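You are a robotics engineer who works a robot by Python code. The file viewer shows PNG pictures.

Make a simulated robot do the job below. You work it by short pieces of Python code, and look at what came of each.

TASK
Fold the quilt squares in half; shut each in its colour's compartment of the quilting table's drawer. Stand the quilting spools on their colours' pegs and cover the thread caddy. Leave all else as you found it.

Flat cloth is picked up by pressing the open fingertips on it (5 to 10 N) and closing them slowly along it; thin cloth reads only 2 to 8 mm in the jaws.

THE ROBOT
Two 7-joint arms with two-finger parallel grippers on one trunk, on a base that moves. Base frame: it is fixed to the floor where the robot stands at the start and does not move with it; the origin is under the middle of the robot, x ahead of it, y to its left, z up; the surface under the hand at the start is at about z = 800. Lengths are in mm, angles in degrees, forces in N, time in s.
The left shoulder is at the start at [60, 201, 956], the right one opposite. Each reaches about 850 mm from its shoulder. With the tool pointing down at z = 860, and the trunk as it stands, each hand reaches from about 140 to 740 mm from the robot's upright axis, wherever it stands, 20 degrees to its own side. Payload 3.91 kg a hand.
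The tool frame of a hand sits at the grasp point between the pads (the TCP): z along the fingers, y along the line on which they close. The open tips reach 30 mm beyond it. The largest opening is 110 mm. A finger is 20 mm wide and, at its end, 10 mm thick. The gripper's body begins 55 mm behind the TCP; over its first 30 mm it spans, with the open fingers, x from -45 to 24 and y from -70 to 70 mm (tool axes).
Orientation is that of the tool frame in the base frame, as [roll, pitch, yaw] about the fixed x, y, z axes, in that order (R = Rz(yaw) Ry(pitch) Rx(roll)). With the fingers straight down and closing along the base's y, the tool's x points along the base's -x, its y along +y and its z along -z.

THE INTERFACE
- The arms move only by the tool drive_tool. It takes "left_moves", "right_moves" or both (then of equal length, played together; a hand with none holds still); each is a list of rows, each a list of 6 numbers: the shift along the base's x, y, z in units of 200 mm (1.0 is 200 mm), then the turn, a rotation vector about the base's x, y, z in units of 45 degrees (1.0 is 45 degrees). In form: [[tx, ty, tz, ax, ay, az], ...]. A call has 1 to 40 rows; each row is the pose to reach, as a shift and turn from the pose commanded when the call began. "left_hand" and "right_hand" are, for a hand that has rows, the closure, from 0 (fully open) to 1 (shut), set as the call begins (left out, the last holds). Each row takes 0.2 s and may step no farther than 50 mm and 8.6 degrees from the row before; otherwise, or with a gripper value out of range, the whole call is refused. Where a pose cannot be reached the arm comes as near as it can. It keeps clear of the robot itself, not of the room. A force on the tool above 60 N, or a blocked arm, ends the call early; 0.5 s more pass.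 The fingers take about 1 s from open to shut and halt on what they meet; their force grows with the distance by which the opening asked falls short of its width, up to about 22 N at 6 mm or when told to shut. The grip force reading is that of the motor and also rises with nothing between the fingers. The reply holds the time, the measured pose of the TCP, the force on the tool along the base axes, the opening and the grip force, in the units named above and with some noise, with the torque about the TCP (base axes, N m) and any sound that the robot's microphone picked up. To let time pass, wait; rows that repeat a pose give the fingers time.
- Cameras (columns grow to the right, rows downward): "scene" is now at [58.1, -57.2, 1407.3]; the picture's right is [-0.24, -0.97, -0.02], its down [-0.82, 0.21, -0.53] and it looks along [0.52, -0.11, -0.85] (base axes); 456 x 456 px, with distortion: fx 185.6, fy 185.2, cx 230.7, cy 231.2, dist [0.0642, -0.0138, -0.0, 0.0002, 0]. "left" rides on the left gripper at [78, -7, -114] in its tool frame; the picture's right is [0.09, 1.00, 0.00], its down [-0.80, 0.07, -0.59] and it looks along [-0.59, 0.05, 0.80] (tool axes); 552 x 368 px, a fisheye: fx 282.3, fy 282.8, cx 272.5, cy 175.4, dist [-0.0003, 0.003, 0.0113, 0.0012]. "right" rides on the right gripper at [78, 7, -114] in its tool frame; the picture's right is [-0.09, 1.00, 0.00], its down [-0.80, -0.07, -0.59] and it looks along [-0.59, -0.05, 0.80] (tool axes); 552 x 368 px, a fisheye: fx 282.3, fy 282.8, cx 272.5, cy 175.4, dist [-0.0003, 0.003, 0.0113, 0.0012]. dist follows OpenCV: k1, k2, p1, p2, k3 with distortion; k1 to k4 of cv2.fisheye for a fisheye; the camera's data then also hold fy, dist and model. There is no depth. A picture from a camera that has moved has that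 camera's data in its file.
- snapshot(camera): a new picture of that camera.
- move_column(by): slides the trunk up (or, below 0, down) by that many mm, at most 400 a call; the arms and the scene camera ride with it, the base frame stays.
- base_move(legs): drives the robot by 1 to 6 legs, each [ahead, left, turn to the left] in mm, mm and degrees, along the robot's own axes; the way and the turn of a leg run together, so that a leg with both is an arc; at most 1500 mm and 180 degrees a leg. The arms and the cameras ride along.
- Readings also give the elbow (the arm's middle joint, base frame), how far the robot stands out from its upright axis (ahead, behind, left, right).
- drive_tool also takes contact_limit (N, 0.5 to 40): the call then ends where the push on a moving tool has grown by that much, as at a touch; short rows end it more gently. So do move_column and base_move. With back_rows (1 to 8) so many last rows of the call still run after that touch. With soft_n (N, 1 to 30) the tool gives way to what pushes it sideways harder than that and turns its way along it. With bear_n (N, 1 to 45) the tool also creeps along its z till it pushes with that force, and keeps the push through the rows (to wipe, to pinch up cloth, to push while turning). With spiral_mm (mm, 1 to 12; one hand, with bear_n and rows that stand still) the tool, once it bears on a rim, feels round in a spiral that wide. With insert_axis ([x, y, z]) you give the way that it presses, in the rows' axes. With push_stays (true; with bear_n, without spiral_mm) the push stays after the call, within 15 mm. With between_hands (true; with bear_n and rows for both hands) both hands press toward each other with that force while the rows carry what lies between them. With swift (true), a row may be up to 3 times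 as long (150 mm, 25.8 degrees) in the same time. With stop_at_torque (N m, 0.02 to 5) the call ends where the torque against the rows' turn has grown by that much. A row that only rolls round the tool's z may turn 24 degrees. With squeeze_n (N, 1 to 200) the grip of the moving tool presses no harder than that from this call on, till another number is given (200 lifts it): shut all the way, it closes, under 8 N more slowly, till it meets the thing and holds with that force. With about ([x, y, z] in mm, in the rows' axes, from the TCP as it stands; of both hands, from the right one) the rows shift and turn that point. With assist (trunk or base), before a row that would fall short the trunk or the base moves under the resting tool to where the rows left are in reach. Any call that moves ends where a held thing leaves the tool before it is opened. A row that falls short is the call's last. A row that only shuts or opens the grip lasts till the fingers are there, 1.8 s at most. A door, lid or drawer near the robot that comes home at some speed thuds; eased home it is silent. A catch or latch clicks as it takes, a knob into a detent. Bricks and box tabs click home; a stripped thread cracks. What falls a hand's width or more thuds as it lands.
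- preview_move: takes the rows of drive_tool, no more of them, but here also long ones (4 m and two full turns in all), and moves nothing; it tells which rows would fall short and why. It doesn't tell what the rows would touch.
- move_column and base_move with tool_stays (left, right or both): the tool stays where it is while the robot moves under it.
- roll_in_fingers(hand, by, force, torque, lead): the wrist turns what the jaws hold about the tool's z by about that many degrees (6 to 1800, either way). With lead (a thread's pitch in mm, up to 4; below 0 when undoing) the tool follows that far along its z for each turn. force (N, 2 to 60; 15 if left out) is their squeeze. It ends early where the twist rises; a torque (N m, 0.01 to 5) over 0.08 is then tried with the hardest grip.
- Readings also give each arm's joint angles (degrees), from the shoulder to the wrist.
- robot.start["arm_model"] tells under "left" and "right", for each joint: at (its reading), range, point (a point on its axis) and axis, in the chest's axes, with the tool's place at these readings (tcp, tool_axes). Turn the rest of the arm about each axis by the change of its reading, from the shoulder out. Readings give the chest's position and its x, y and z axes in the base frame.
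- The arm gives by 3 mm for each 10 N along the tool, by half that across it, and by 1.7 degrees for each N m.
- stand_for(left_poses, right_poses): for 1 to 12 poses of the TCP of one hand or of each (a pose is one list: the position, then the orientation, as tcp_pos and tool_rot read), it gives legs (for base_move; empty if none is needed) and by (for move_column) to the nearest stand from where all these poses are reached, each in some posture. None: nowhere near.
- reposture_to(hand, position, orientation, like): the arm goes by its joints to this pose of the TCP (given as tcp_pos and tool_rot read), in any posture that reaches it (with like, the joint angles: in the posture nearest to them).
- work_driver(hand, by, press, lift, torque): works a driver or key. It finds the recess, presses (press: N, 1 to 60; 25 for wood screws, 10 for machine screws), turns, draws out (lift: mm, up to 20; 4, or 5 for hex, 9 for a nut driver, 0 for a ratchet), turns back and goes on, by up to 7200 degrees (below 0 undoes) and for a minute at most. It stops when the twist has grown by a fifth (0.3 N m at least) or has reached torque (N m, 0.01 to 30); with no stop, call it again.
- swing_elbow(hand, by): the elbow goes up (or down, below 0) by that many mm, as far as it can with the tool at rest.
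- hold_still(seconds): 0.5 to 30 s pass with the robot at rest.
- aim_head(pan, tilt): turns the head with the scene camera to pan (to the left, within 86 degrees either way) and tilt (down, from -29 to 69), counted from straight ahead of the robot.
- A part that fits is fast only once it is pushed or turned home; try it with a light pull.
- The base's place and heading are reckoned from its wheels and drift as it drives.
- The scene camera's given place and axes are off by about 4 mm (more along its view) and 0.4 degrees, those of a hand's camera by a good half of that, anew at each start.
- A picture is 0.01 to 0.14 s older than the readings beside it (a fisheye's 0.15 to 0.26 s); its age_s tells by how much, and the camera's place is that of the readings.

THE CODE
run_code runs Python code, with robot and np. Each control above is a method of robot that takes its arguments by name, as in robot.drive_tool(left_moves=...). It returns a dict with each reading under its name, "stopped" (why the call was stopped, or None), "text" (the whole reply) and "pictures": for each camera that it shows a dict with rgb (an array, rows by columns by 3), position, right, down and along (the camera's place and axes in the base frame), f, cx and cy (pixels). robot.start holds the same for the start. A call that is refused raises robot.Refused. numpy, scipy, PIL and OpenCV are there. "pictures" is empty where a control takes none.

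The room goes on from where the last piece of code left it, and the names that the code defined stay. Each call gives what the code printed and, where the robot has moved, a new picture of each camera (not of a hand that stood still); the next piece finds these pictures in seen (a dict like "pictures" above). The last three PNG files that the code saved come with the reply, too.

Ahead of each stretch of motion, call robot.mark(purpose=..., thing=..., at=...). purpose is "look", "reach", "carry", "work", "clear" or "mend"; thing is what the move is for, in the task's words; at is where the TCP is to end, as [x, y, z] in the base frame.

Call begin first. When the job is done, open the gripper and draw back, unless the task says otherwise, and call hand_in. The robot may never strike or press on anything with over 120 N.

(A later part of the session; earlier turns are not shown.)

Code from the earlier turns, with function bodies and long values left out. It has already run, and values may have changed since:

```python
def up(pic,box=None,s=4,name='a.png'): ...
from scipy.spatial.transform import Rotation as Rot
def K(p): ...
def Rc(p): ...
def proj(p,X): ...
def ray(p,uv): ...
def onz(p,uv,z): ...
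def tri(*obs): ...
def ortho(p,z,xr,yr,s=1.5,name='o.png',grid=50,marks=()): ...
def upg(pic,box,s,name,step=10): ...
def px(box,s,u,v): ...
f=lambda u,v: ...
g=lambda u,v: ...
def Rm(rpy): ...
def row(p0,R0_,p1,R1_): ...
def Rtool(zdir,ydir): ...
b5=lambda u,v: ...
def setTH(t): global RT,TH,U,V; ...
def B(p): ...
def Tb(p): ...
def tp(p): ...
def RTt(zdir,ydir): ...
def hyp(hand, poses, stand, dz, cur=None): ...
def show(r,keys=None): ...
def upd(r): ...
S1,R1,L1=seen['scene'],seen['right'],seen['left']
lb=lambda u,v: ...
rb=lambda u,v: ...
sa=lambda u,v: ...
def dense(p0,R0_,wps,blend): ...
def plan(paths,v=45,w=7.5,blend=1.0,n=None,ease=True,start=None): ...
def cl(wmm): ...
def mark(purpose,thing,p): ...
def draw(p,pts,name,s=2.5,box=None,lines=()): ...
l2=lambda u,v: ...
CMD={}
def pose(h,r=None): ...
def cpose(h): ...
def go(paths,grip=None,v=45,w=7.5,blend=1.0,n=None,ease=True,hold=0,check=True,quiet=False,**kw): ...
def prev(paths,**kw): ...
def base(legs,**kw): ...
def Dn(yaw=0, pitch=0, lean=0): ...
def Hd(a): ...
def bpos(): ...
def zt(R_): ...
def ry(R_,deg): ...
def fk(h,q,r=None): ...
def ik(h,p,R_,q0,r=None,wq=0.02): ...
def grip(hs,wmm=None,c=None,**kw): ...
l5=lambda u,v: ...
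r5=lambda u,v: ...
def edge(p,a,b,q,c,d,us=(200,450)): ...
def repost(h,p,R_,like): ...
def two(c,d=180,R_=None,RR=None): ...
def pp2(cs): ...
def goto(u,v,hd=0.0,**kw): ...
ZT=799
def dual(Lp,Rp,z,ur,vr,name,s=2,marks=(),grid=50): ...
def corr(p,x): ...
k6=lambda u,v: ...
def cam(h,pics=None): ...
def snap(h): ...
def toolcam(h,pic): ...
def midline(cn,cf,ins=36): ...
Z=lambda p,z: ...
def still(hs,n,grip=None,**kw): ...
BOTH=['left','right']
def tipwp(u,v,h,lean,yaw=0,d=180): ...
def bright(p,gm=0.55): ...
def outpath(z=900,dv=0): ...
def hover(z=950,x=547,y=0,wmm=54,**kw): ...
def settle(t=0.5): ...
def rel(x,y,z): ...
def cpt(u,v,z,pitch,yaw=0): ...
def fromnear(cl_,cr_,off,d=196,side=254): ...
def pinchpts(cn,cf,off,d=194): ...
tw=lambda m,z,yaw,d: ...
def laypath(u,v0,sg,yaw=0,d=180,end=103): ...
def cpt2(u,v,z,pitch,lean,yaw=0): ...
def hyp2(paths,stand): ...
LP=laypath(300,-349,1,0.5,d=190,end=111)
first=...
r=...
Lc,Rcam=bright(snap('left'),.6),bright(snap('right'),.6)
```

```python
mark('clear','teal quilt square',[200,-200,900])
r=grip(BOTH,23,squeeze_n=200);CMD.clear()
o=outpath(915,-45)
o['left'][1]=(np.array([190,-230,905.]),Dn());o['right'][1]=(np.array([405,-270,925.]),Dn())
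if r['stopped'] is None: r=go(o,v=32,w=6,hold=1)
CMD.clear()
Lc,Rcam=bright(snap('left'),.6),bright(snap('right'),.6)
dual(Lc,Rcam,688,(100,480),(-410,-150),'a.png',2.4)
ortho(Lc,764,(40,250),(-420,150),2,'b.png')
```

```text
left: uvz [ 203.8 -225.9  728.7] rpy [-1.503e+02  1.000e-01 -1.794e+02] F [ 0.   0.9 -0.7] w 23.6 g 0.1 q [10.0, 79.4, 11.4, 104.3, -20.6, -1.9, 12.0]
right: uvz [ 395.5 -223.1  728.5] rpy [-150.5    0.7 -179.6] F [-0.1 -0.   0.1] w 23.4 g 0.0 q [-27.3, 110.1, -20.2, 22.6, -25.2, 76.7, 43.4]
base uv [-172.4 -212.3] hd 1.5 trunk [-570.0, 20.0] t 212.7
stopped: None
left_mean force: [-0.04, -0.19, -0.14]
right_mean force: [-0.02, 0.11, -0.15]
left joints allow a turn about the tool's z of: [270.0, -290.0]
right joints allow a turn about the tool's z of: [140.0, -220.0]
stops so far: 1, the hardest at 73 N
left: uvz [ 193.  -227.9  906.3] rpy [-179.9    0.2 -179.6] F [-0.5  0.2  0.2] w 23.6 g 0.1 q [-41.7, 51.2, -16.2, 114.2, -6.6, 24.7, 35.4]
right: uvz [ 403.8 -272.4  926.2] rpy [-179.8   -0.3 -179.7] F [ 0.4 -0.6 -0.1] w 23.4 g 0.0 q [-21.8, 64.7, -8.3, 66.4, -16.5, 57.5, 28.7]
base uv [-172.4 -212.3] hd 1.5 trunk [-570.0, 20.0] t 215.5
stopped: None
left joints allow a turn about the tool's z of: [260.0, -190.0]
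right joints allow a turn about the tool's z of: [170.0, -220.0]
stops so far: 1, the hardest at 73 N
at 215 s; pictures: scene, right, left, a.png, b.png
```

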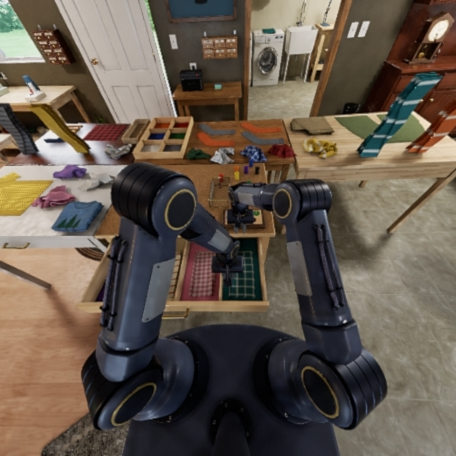

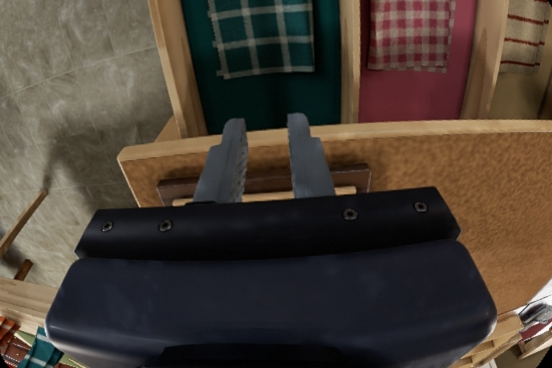

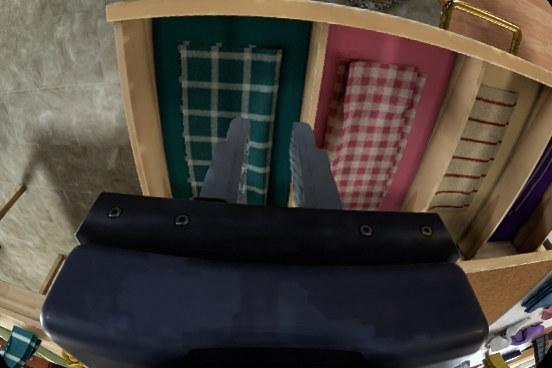

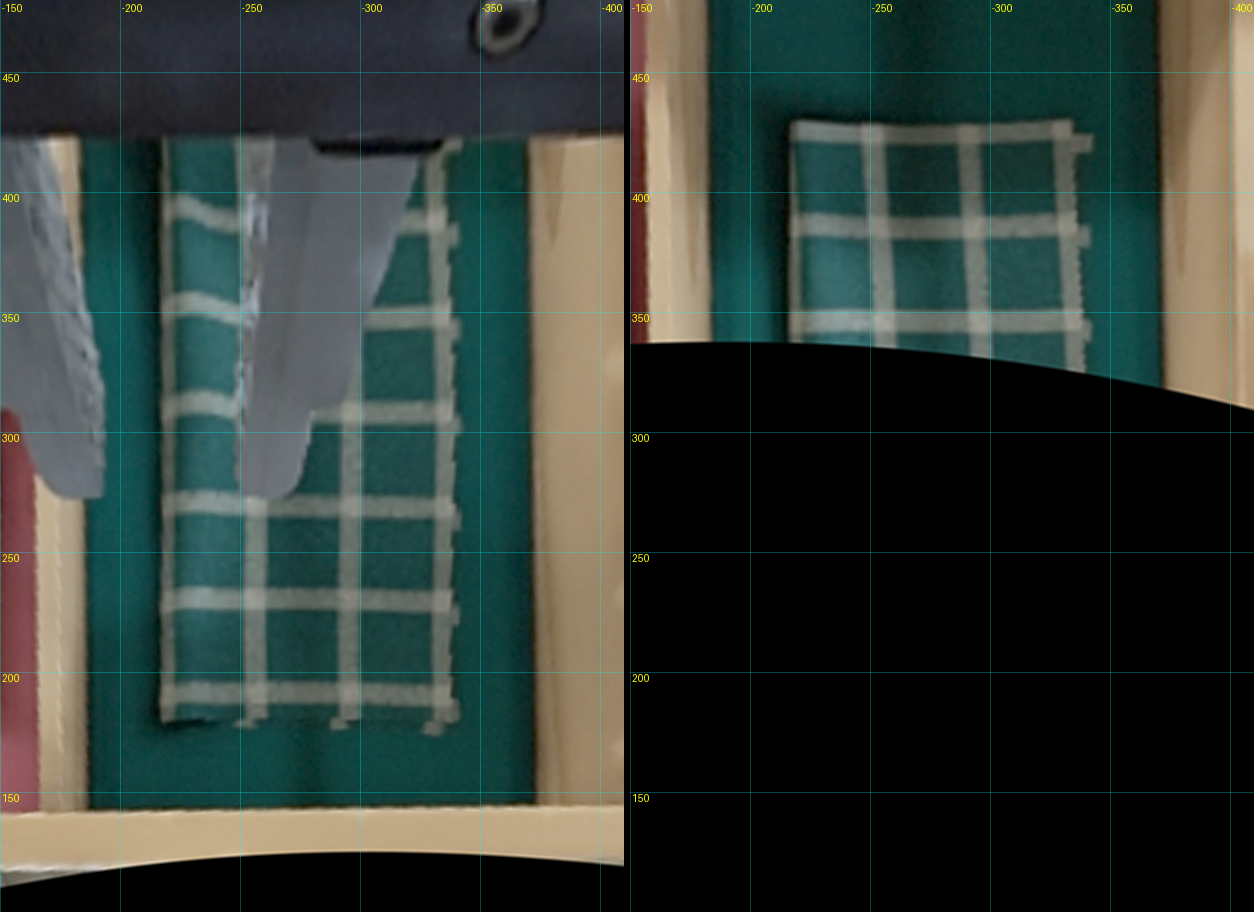

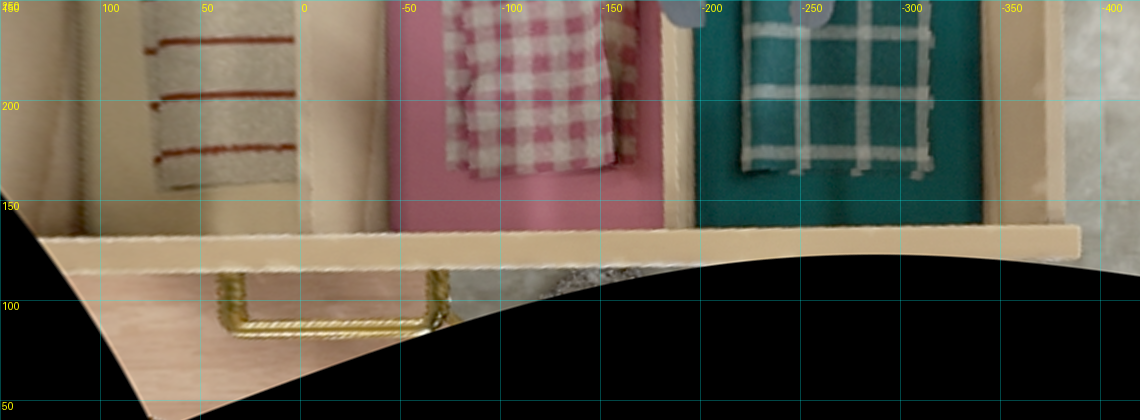

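```python
def fpt(u,v,z,pitch):
    R_=Dn(0,pitch);return (np.array([u,v,z],float)-R_.apply([-10,0,30]),R_)
parkR=(rel(520,-200,1010),Dn())
for p0 in (0,-6):
  pth={'left':[(np.array([135,-130,860.]),Dn(0,p0)),fpt(101,-100,790,p0),fpt(102,-100,722,p0)],'right':[parkR]*3}
  push=[fpt(200,-100,722,8),fpt(330,-100,722,25),fpt(450,-100,722,40),fpt(490,-100,722,40)]
  print(p0,prev({'left':pth['left']+push,'right':pth['right']+[parkR]*4})[:400])
```

```text
0 left hand would fall short: row 5, 6, 7 (row 5: the arm would meet the robot's body; short by 8.0 mm and 0.0 degrees; another posture of the arm reaches the last pose; with assist the robot looks for a place from which the rows are in reach)
-6 every row is in reach
at 215 s; pictures: scene
```

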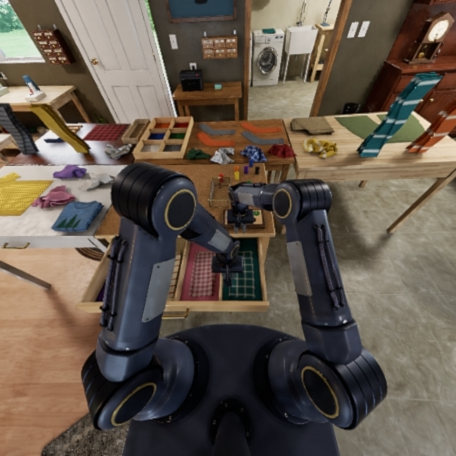

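```python
p0=-6
mark('reach','drawer',fpt(102,-100,722,p0)[0])
pth={'left':[(np.array([135,-130,865.]),Dn(0,p0)),fpt(100,-102,790,p0),fpt(101,-102,724,p0)],'right':[parkR]*3}
r=go(pth,v=35);CMD.clear()
if r['stopped'] is None and np.linalg.norm(r['left_contact_force'])<4:
    mark('work','drawer',fpt(483,-102,724,40)[0])
    r=go({'left':[fpt(125,-102,724,-3)]},v=10,ease=False)
    if r['stopped'] is None and np.linalg.norm(r['left_contact_force'])<15:
        r=go({'left':[fpt(200,-102,724,8),fpt(330,-102,724,25),fpt(440,-102,724,40)]},v=24)
```

```text
Traceback (most recent call last):
  File "code87", line 5, in <module>
    r=go(pth,v=35);CMD.clear()
  File "code17", line 16, in go
    if 'fall short' in t: raise RuntimeError(t)
                          ^^^^^^^^^^^^^^^^^^^^^
RuntimeError: left hand would fall short: row 8, 9, 10 (row 8: the arm would meet the robot's body; short by 17.0 mm and 0.0 degrees; the last pose is in reach with the trunk moved by -100.0 mm; with assist the robot looks for a place from which the rows are in reach)
at 215 s; pictures: scene
```

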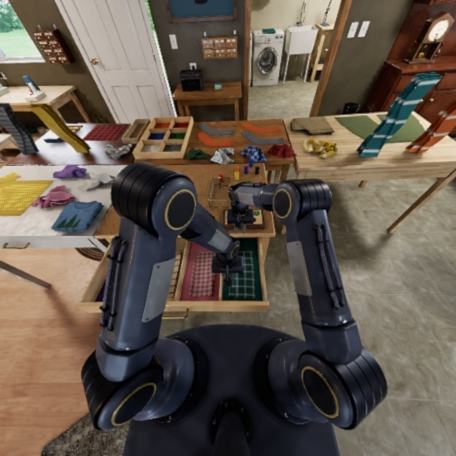

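```python
for p0,u0 in ((-10,99),(-14,96),(-18,93)):
    pth={'left':[(np.array([140,-130,865.]),Dn(0,p0)),fpt(u0+2,-102,790,p0),fpt(u0,-102,724,p0)],'right':[parkR]*3}
    t=prev(pth,v=35);print(p0,t[:200])
    if 'fall short' not in t: break
r=go(pth,v=35);CMD.clear()
if r['stopped'] is None and np.linalg.norm(r['left_contact_force'])<4:
    mark('work','drawer',fpt(483,-102,724,40)[0])
    r=go({'left':[fpt(125,-102,724,p0+4)]},v=10,ease=False)
    if r['stopped'] is None and np.linalg.norm(r['left_contact_force'])<15:
        r=go({'left':[fpt(200,-102,724,6),fpt(330,-102,724,25),fpt(440,-102,724,40)]},v=24)
```

```text
-10 every row is in reach
left: uvz [  92.1 -104.7  755.8] rpy [-179.9   -9.8  179.8] F [-0.7  0.4 -0.1] w 23.6 g 0.0 q [-17.5, 73.0, -16.8, 123.7, -12.6, -2.7, 23.1]
right: uvz [ 356.1 -397.9 1011.9] rpy [180.   -0.3 179.8] F [-0.2 -0.2 -0.8] w 23.4 g 0.0 q [-15.1, 41.1, -8.1, 85.9, -19.7, 58.6, 21.5]
base uv [-172.4 -212.3] hd 1.5 trunk [-570.0, 20.0] t 218.5
stopped: None
left joints allow a turn about the tool's z of: [350.0, -230.0]
right joints allow a turn about the tool's z of: [210.0, -210.0]
stops so far: 1, the hardest at 73 N
left: uvz [ 119.2 -101.2  755.3] rpy [ 179.8   -6.6 -179.8] F [-2.4 -2.7 -0.4] w 23.1 g 0.1 q [-17.5, 72.1, -18.0, 121.6, -12.7, -2.9, 22.7]
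right: uvz [ 355.8 -398.2 1011.9] rpy [180.   -0.3 179.8] F [ 0.6  1.  -0.1] w 23.4 g 0.1 q [-15.0, 41.1, -8.1, 85.9, -19.7, 58.6, 21.5]
base uv [-172.5 -212.3] hd 1.5 trunk [-570.0, 20.0] t 219.5
stopped: None
left joints allow a turn about the tool's z of: [350.0, -320.0]
stops so far: 1, the hardest at 73 N
left: uvz [ 413.8 -100.8  742.6] rpy [-179.8   39.4  179.7] F [-2.9 -0.8 -0.3] w 23.7 g 0.1 q [-22.3, 86.7, -32.8, 88.4, -5.8, -26.3, 27.5]
right: uvz [ 356.  -398.1 1011.8] rpy [180.   -0.3 179.8] F [-0.2 -0.4  0.1] w 23.4 g 0.1 q [-15.1, 41.0, -8.1, 86.0, -19.7, 58.6, 21.5]
base uv [-172.4 -212.3] hd 1.5 trunk [-570.0, 20.0] t 222.8
stopped: None
left joints allow a turn about the tool's z of: [280.0, -290.0]
stops so far: 1, the hardest at 73 N
at 223 s; pictures: scene, right, left
```

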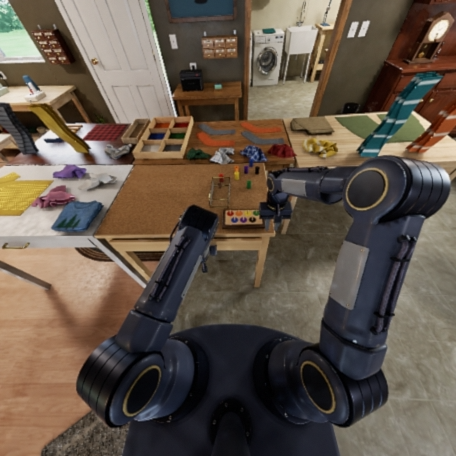

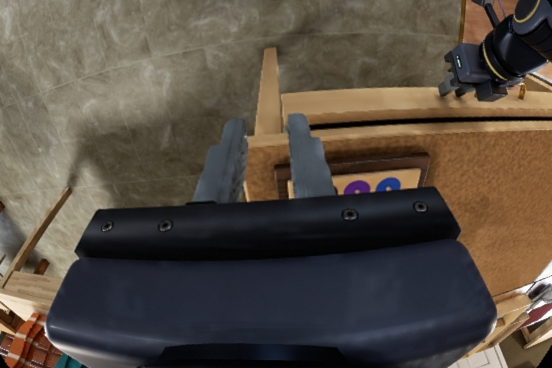

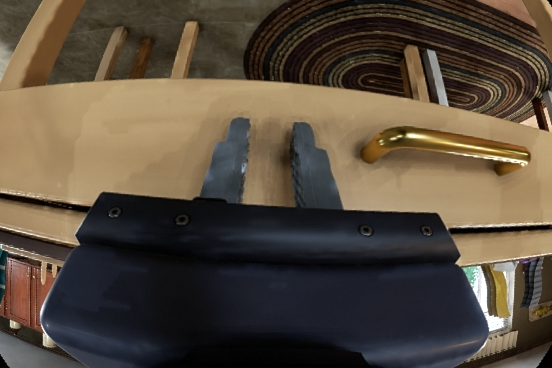

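```python
CMD.clear()
r=go({'left':[fpt(492,-102,724,40)]},v=8,ease=False,contact_limit=8)
p,R_=pose('left');print('tip',p+R_.apply([-10,0,30]))
```

```text
left: uvz [ 454.6 -102.1  742.9] rpy [-179.9   40.4 -179.5] F [-1.   0.3 -0.2] w 23.5 g 0.2 q [-19.9, 87.9, -32.1, 79.7, -5.5, -20.4, 26.5]
right: uvz [ 353.9 -399.7 1013.3] rpy [-180.     0.4  179.8] F [-1.3 -0.5  0.1] w 23.4 g 0.0 q [-15.3, 40.0, -8.3, 87.2, -20.1, 57.7, 21.8]
base uv [-172.4 -212.3] hd 1.5 trunk [-570.0, 20.0] t 225.2
stopped: stopped in row 7 (left hand): the force on the tool changed by as much as was asked; the commanded pose now lies on the row's line, as far along as the tool got
left joints allow a turn about the tool's z of: [280.0, -290.0]
heard: thud
stops so far: 1, the hardest at 73 N
stopped in row 7 (left hand): the force on the tool changed by as much as was asked; the commanded pose now lies on the row's line, as far along as the tool got
tip [ 481.68708789 -101.95880045  726.53508458]
at 225 s; pictures: scene, left
```

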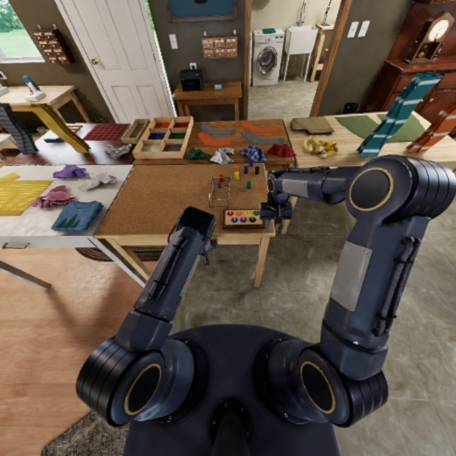

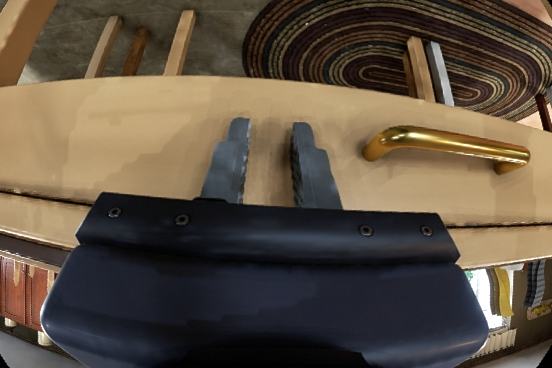

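```python
Rcam,Sc=snap('right'),snap('scene')
up(Rcam,(230,50,552,220),4,'a.png')
up(R1,(230,100,552,220),4,'b.png')
ortho(Sc,ZT,(450,1150),(-520,0),1.5,'c.png')
```

```text
at 225 s; pictures: a.png, b.png, c.png
```

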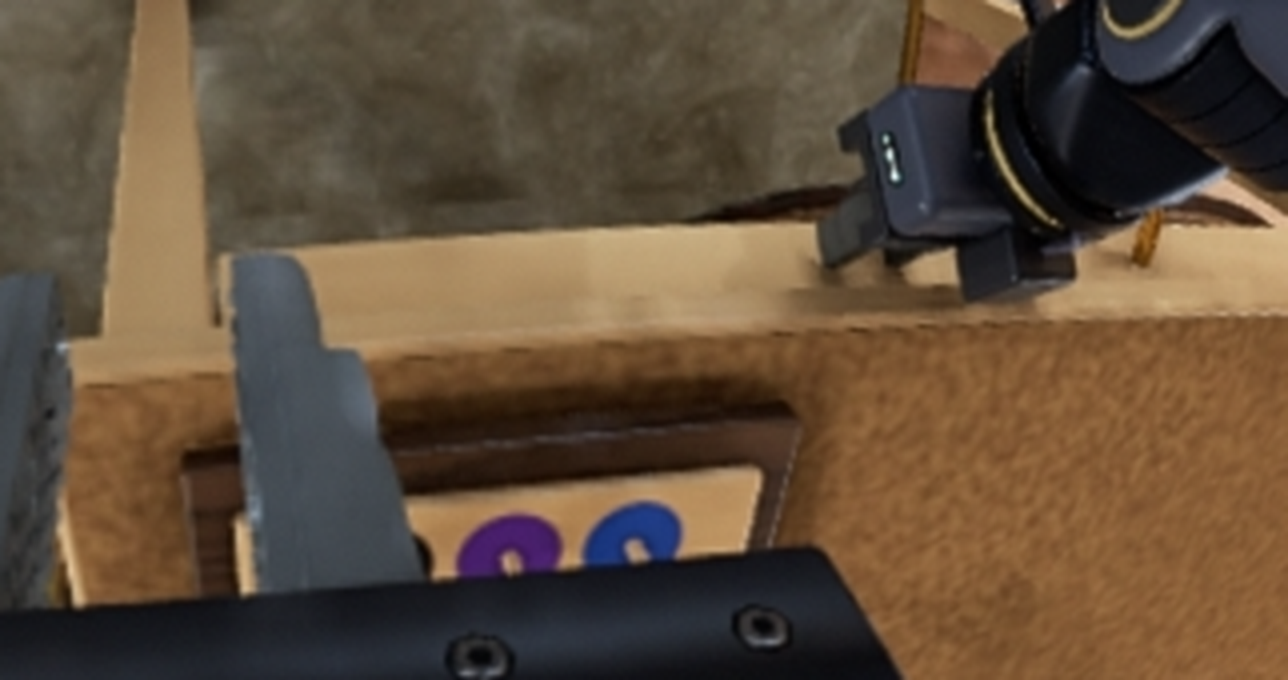

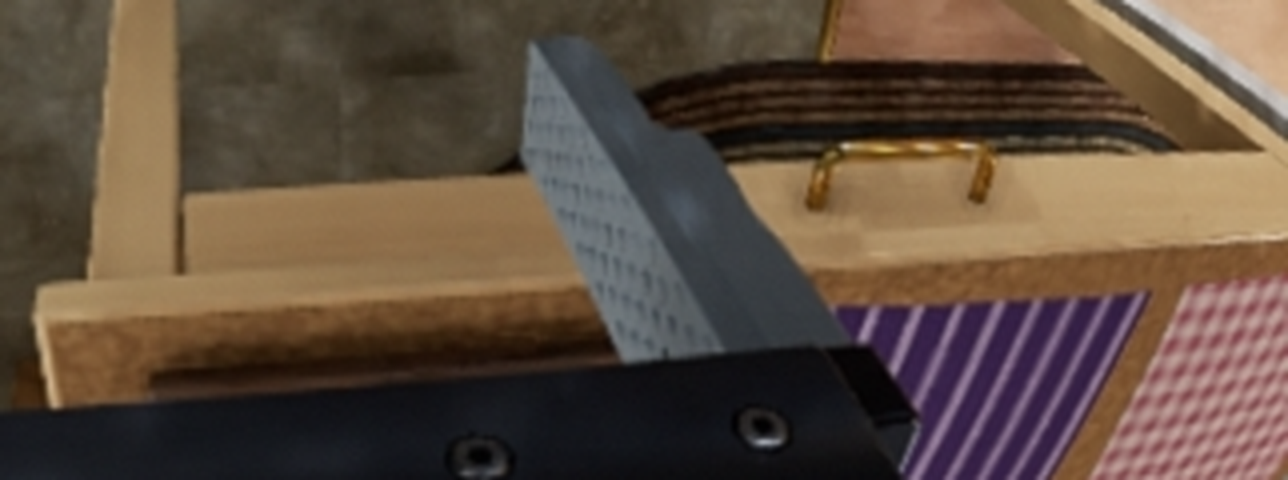

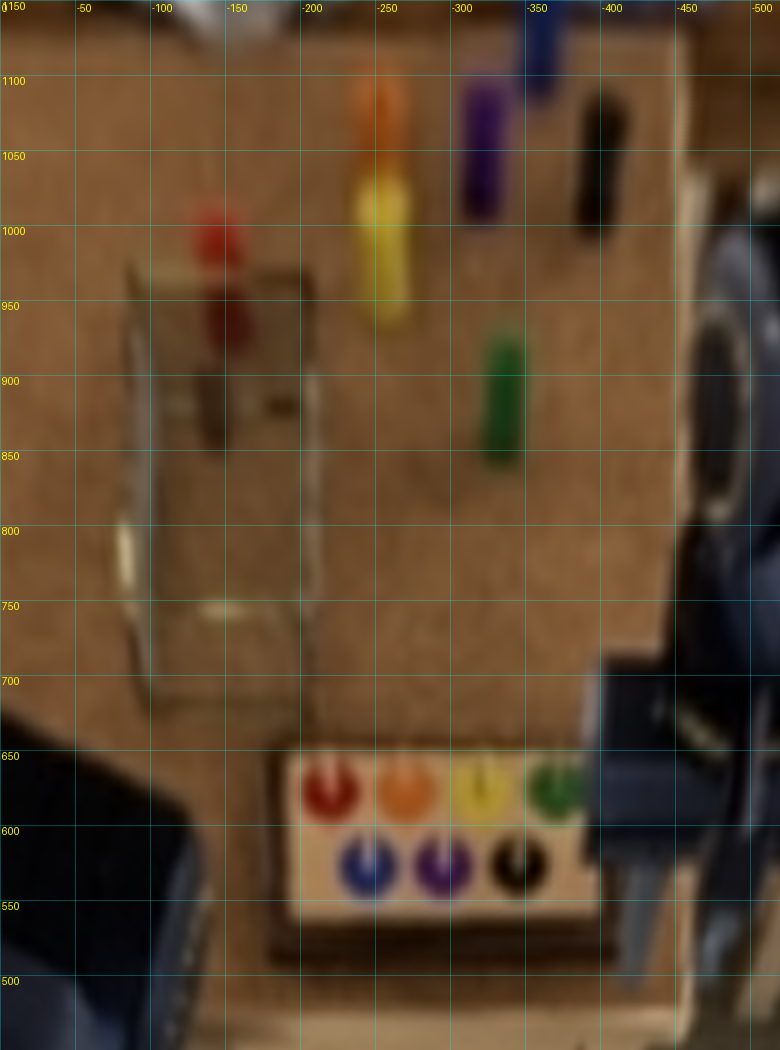

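```python
ortho(Sc,0,(-600,1800),(-1800,600),0.5,'a.png',grid=200)
ortho(Sc,790,(200,1800),(-1800,0),0.6,'b.png',grid=100)
up(Sc,(200,60,456,330),4,'c.png')
```

```text
at 225 s; pictures: a.png, b.png, c.png
```

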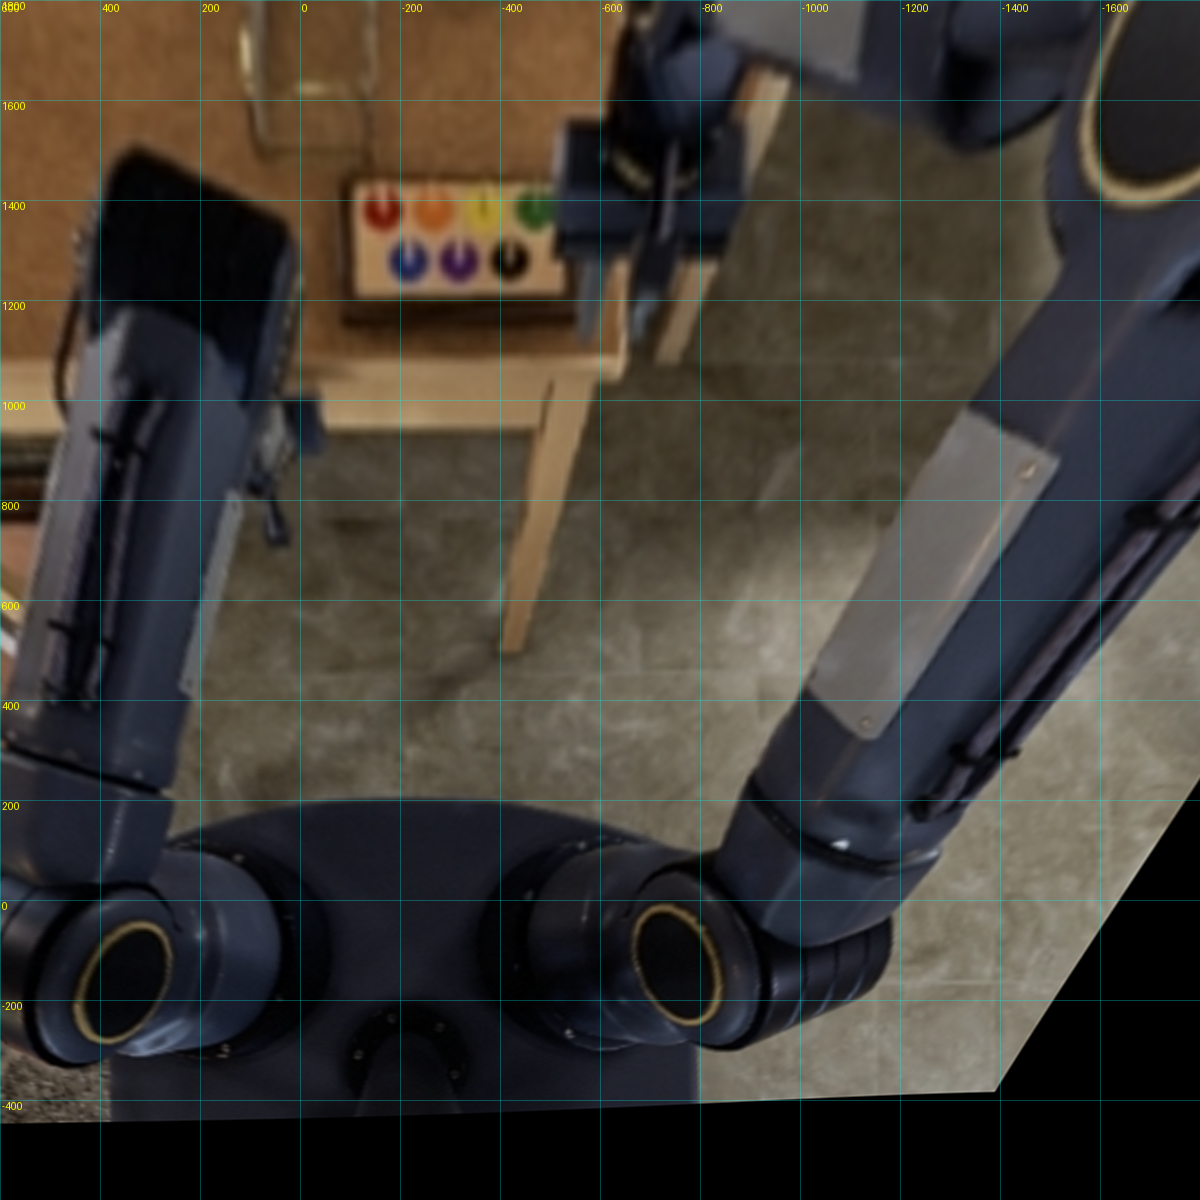

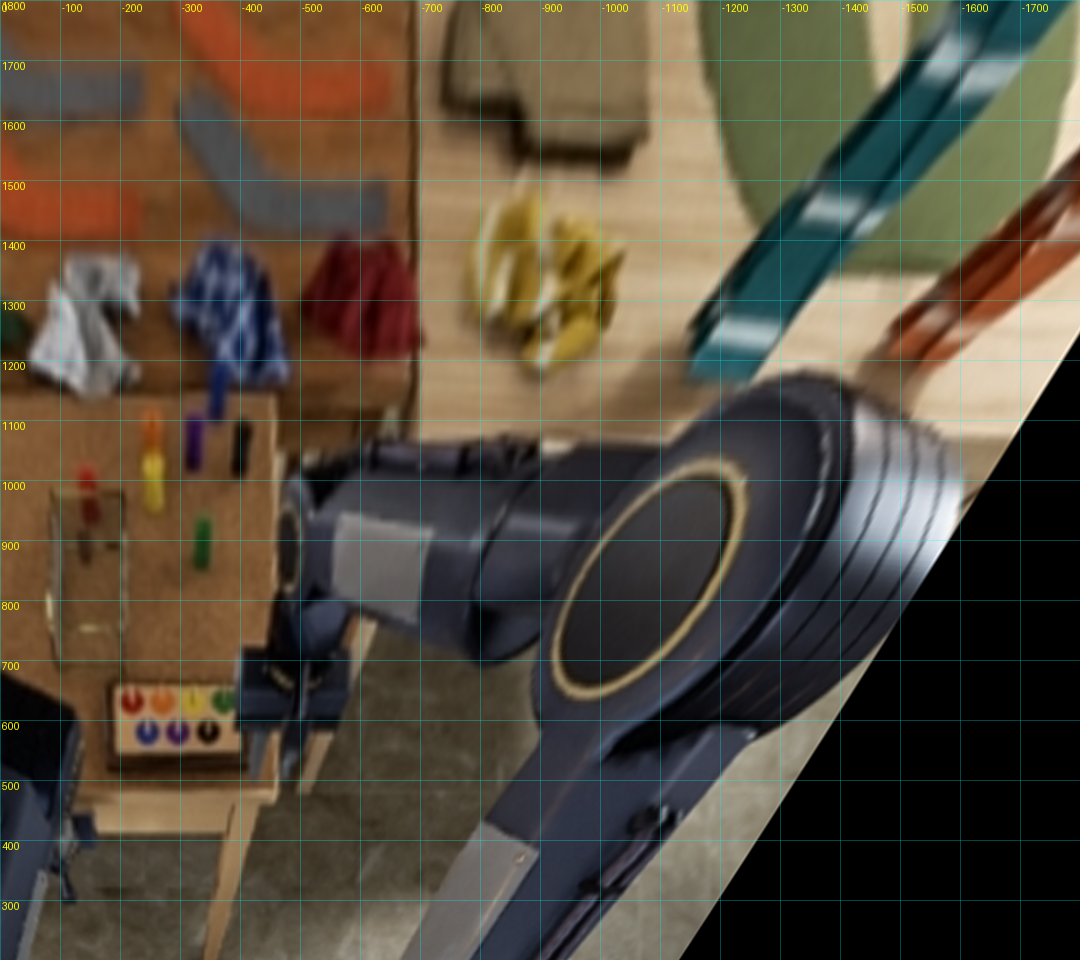

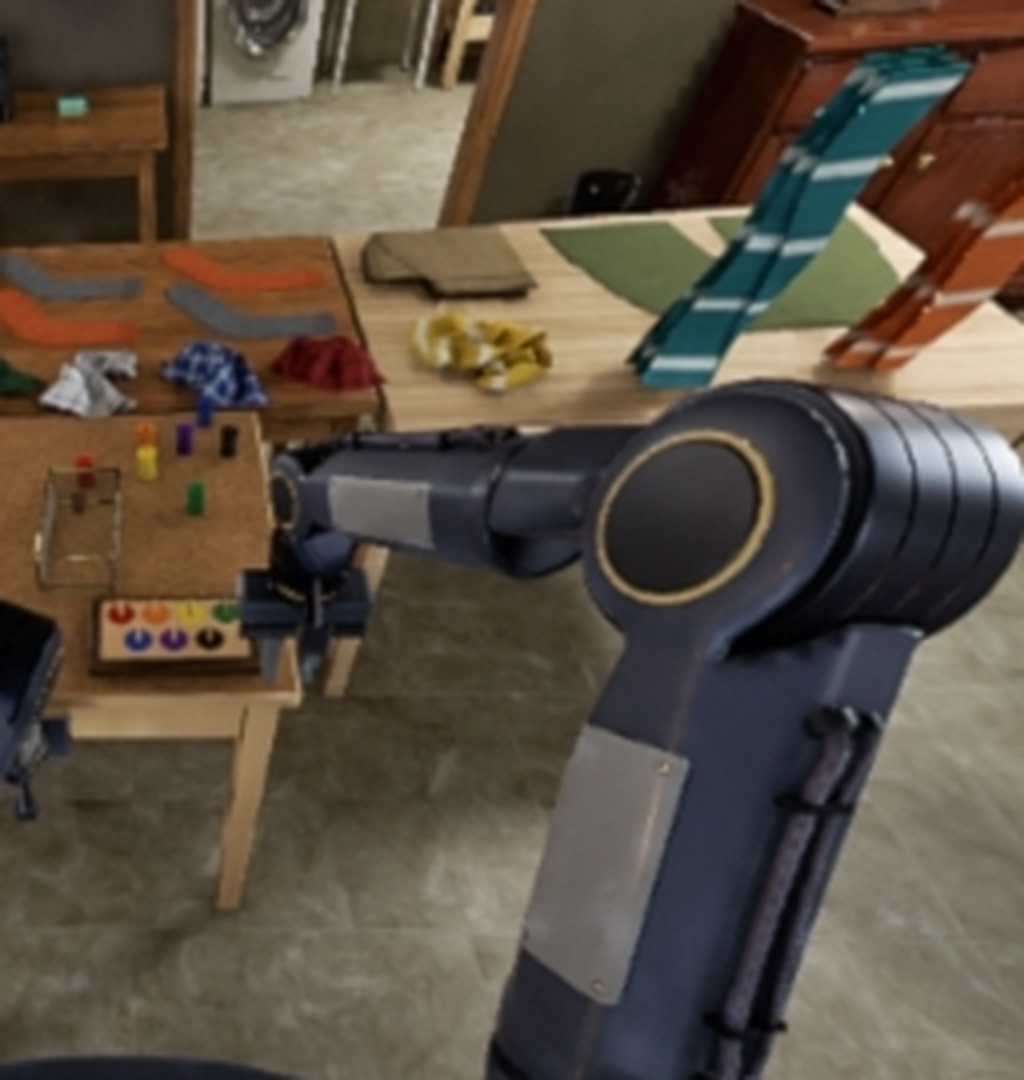

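```python
def arcleg(a,b):
    d=np.array([b[0]-a[0],b[1]-a[1],0.]);dt=b[2]-a[2];k=1/np.sinc(np.radians(dt)/2/np.pi)
    q=Rot.from_euler('z',-(a[2]+dt/2),degrees=True).apply(d)*k;return [float(q[0]),float(q[1]),float(dt)]
def simlegs(a,legs,n=60):
    P_=[np.array(a,float)]
    for l in legs:
        for i in range(n):
            p=P_[-1];h=np.radians(p[2]+l[2]/n/2)
            P_.append(p+[(l[0]*np.cos(h)-l[1]*np.sin(h))/n,(l[0]*np.sin(h)+l[1]*np.cos(h))/n,l[2]/n])
    return np.array(P_)
def clear_(P_,pt):
    o=[]
    for p in P_:
        q=Rot.from_euler('z',-p[2],degrees=True).apply([pt[0]-p[0],pt[1]-p[1],0])[:2];e=np.abs(q)-(287-50)
        o.append(np.linalg.norm(np.maximum(e,0))+min(max(e),0)-50)
    return round(min(o))
b=bpos()
for mid in ((690,-900,90),(660,-920,90)):
    legs=[arcleg(b,mid),arcleg(mid,(715,-775,90))];P_=simlegs(b,legs)
    print(legs,P_[-1].round(),[clear_(P_,pt) for pt in ((483,-445),(530,-445),(1075,-710),(1075,-760),(1060,-900),(1075,-445))])
def hyp3(hand,poses,stand):
    b=bpos();Rb=Rot.from_euler('z',b[2]-stand[2],degrees=True)
    return prev({hand:[(Rb.apply(np.array(p,float)-[stand[0],stand[1],0])+[b[0],b[1],0],Rb*R_) for p,R_ in poses]},v=400,w=60,blend=0,ease=False)
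pts=[(850,-334),(945,-255),(928,-150),(1020,-252),(1013,-320),(1003,-395),(1090,-358),(600,-225),(600,-370),(552,-249),(552,-345),(775,-150)]
for q in pts: print(q,hyp3('right',[((q[0],q[1],1000),Dn(90)),((q[0],q[1],860),Dn(90))],(715,-775,90))[:120])
```

```text
[[120.78615409767735, -1214.8222064147076, 88.5], [125.0, -24.99999999999997, 0.0]] [ 715. -775.   90.] [43, 43, 73, 73, 58, 104]
[[81.76097753240158, -1206.4844741772808, 88.5], [145.0, -54.999999999999964, 0.0]] [ 715. -775.   90.] [43, 43, 73, 73, 58, 104]
(850, -334) every row is in reach
(945, -255) every row is in reach
(928, -150) every row is in reach
(1020, -252) every row is in reach
(1013, -320) every row is in reach
(1003, -395) every row is in reach
(1090, -358) every row is in reach
(600, -225) right hand would fall short: row 1, 2 (row 1: the arm would meet the other arm; short by 9.0 mm and 0.0 degrees; the las
(600, -370) right hand would fall short: row 1, 2 (row 1: the arm would meet the other arm; short by 58.0 mm and 0.0 degrees; the la
(552, -249) right hand would fall short: row 1, 2 (row 1: the arm would meet the other arm; short by 49.0 mm and 0.0 degrees; the la
(552, -345) right hand would fall short: row 1, 2 (row 1: the arm would meet the other arm; short by 68.0 mm and 0.0 degrees; the la
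(775, -150) every row is in reach
at 225 s; pictures: scene
```

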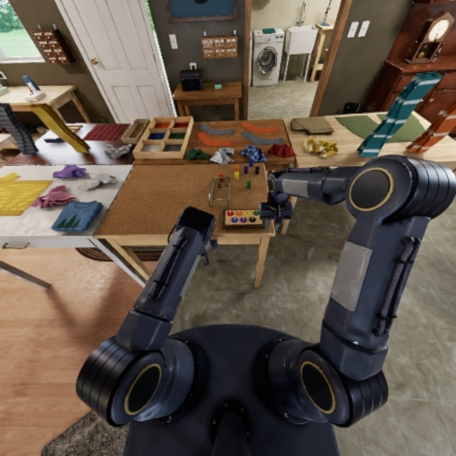

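```python
CMD.clear();b=bpos();p,R_=pose('left')
mark('clear','drawer',rel(450,390,1000))
pth={'left':[(p+[-70,0,10],R_),(np.array([330,-20,880.]),Dn(0,22)),(rel(450,390,1000),Dn(b[2]))],
     'right':[pose('right'),pose('right'),(rel(440,-130,1000),Dn(b[2]))]}
r=go(pth,grip={'left':0,'right':cl(60)},v=42);CMD.clear()
mark('reach','green quilting spool',[850,-334,960])
b=bpos();r=base([arcleg(b,(680,-915,90))])
r=settle()
Sc=snap('scene');ortho(Sc,ZT,(300,1300),(-1100,0),1.0,'a.png',100)
```

```text
left: uvz [265.1 191.4 999.7] rpy [ 1.799e+02 -1.000e-01 -1.785e+02] F [-0.1 -0.9 -0.6] w 109.8 g 0.0 q [20.9, 30.0, -9.6, 90.7, -14.0, 51.6, -20.9]
right: uvz [ 270.6 -329.   998.3] rpy [-1.797e+02 -1.000e-01 -1.784e+02] F [-0.3  0.2  0.3] w 60.2 g 0.1 q [-26.2, 37.2, -7.9, 102.9, -21.7, 50.1, 34.8]
base uv [-172.4 -212.3] hd 1.5 trunk [-570.0, 20.0] t 228.4
stopped: None
left joints allow a turn about the tool's z of: [180.0, -240.0]
right joints allow a turn about the tool's z of: [210.0, -230.0]
stops so far: 1, the hardest at 73 N
left: uvz [ 264.  -458.5  997.1] rpy [-179.8   -0.4  -87.8] F [ 0.3 -0.6  0.6] w 109.8 g 0.0 q [13.8, 27.0, -10.4, 94.7, -17.5, 52.3, -12.6]
right: uvz [ 785.7 -447.6  996.6] rpy [-179.7   -0.4  -87.9] F [-0.2  0.4  0.1] w 60.2 g 0.1 q [-20.3, 34.0, -7.7, 104.8, -20.7, 48.6, 28.2]
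base uv [ 672.1 -899.8] hd 91.9 trunk [-570.0, 20.0] t 234.4
stopped: None
stops so far: 1, the hardest at 73 N
cut short: leg 1
left: uvz [ 263.2 -458.8  998.4] rpy [-179.8   -0.4  -87.8] F [ 0.3 -0.1  0.2] w 109.8 g 0.2 q [13.8, 27.0, -10.4, 94.7, -17.5, 52.3, -12.6]
right: uvz [ 784.4 -447.1  997.3] rpy [-179.7   -0.4  -87.9] F [ 0.6 -0.9  0. ] w 60.2 g 0.1 q [-20.3, 34.0, -7.7, 104.8, -20.7, 48.6, 28.2]
base uv [ 671.9 -899.8] hd 91.9 trunk [-570.0, 20.0] t 235.0
stopped: None
left_mean force: [-0.14, -0.12, 0.07]
right_mean force: [-0.38, -0.25, 0.51]
stops so far: 1, the hardest at 73 N
at 235 s; pictures: scene, right, left, a.png
```

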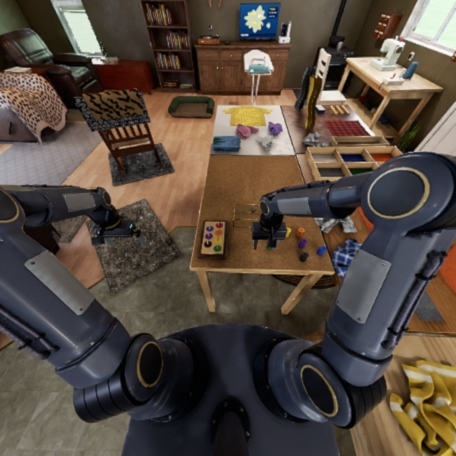

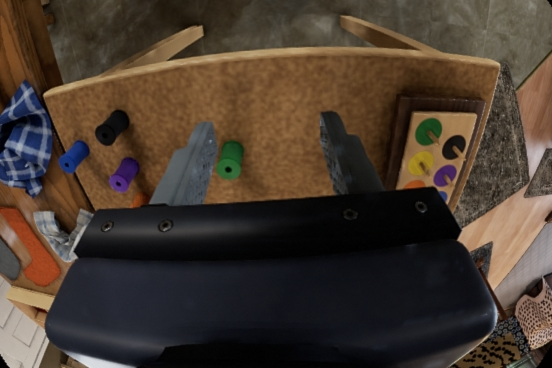

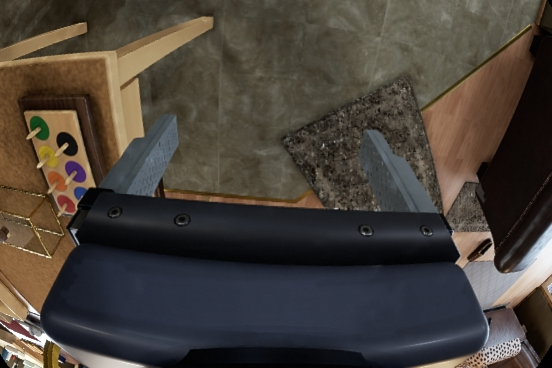

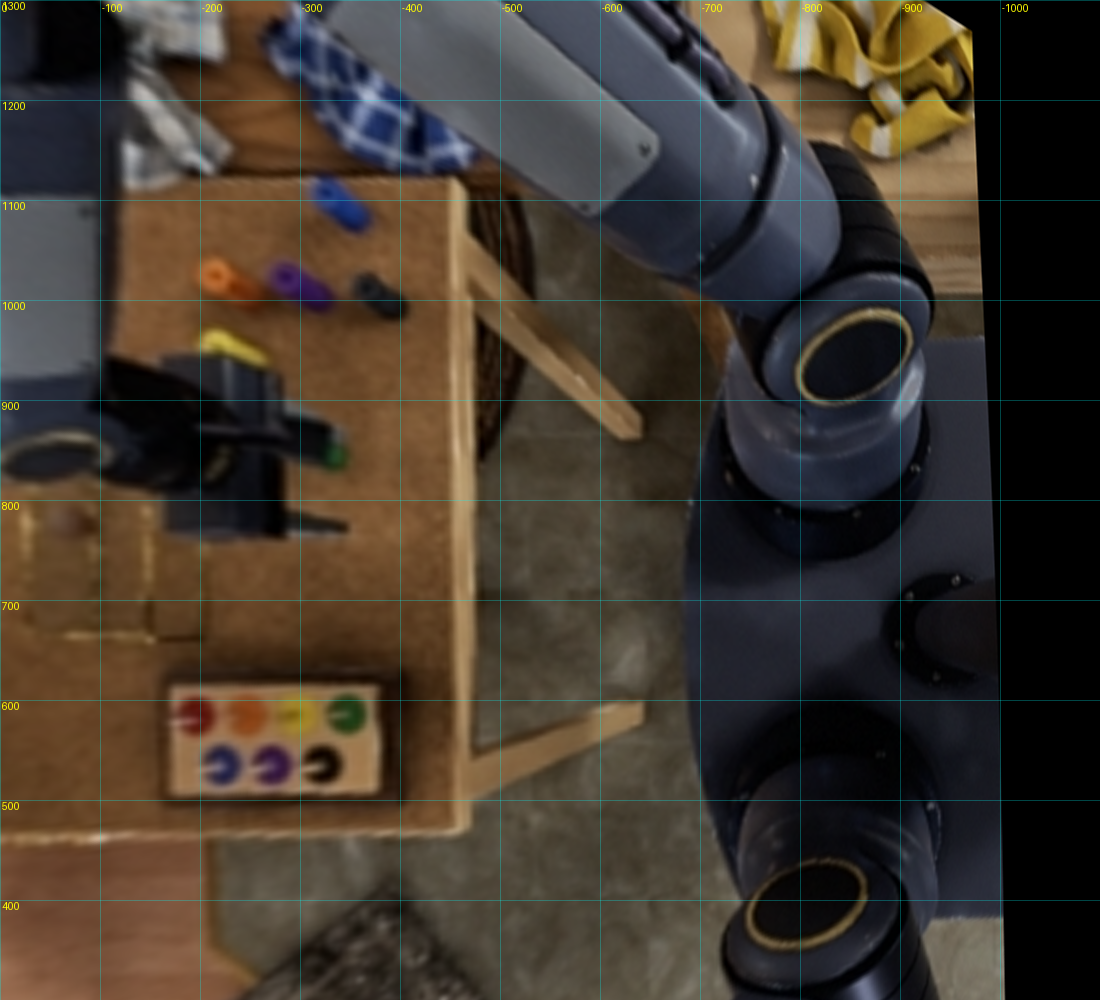

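```python
Rcam,Lc=snap('right'),snap('left');RS1=Rcam;LS1=Lc
print('leg feet',onz(Rcam,[(203,26),(203,37),(341,14),(340,27)],0).round(0),onz(Lc,[(212,17),(212,29)],0).round(0))
print('edge',onz(Rcam,[(42,95),(270,55),(498,66)],800).round(0))
r=goto(700,-788,90);r=settle()
RS2,LS2,SS2=snap('right'),snap('left'),snap('scene')
dual(RS2,LS2,836,(480,680),(-440,-160),'a.png',2.4)
ortho(RS2,ZT,(780,1150),(-470,-100),2.6,'b.png')
```

```text
leg feet [[1053. -432.    0.]
 [1059. -387.    0.]
 [ 524. -452.    0.]
 [ 527. -399.    0.]] [[ 490. -435.    0.]
 [ 486. -387.    0.]]
edge [[1115. -455.  800.]
 [ 783. -458.  800.]
 [ 475. -461.  800.]]
left: uvz [ 304.4 -335.1  997.9] rpy [-180.    -0.4  -89.6] F [0.6 0.4 0.9] w 109.8 g 0.1 q [13.8, 27.1, -10.4, 94.6, -17.5, 52.3, -12.6]
right: uvz [ 824.8 -340.6  996.5] rpy [-179.6   -0.4  -89.7] F [-0.4 -0.1  0.2] w 60.2 g 0.2 q [-20.3, 34.0, -7.7, 104.7, -20.7, 48.7, 28.2]
base uv [ 700.2 -783.9] hd 90.1 trunk [-570.0, 20.0] t 236.5
stopped: None
stops so far: 1, the hardest at 73 N
left: uvz [ 304.7 -334.8  997. ] rpy [-180.    -0.4  -89.6] F [ 0.6 -0.8 -0.5] w 109.8 g 0.0 q [13.8, 27.0, -10.4, 94.7, -17.5, 52.3, -12.6]
right: uvz [ 824.6 -340.8  997.2] rpy [-179.7   -0.3  -89.6] F [0.4 0.2 0.6] w 60.2 g 0.1 q [-20.3, 34.0, -7.7, 104.8, -20.7, 48.6, 28.2]
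base uv [ 700.1 -784. ] hd 90.1 trunk [-570.0, 20.0] t 237.0
stopped: None
left_mean force: [-0.06, -0.01, -0.06]
right_mean force: [-0.59, 0.42, -0.03]
stops so far: 1, the hardest at 73 N
at 237 s; pictures: scene, right, left, a.png, b.png
```

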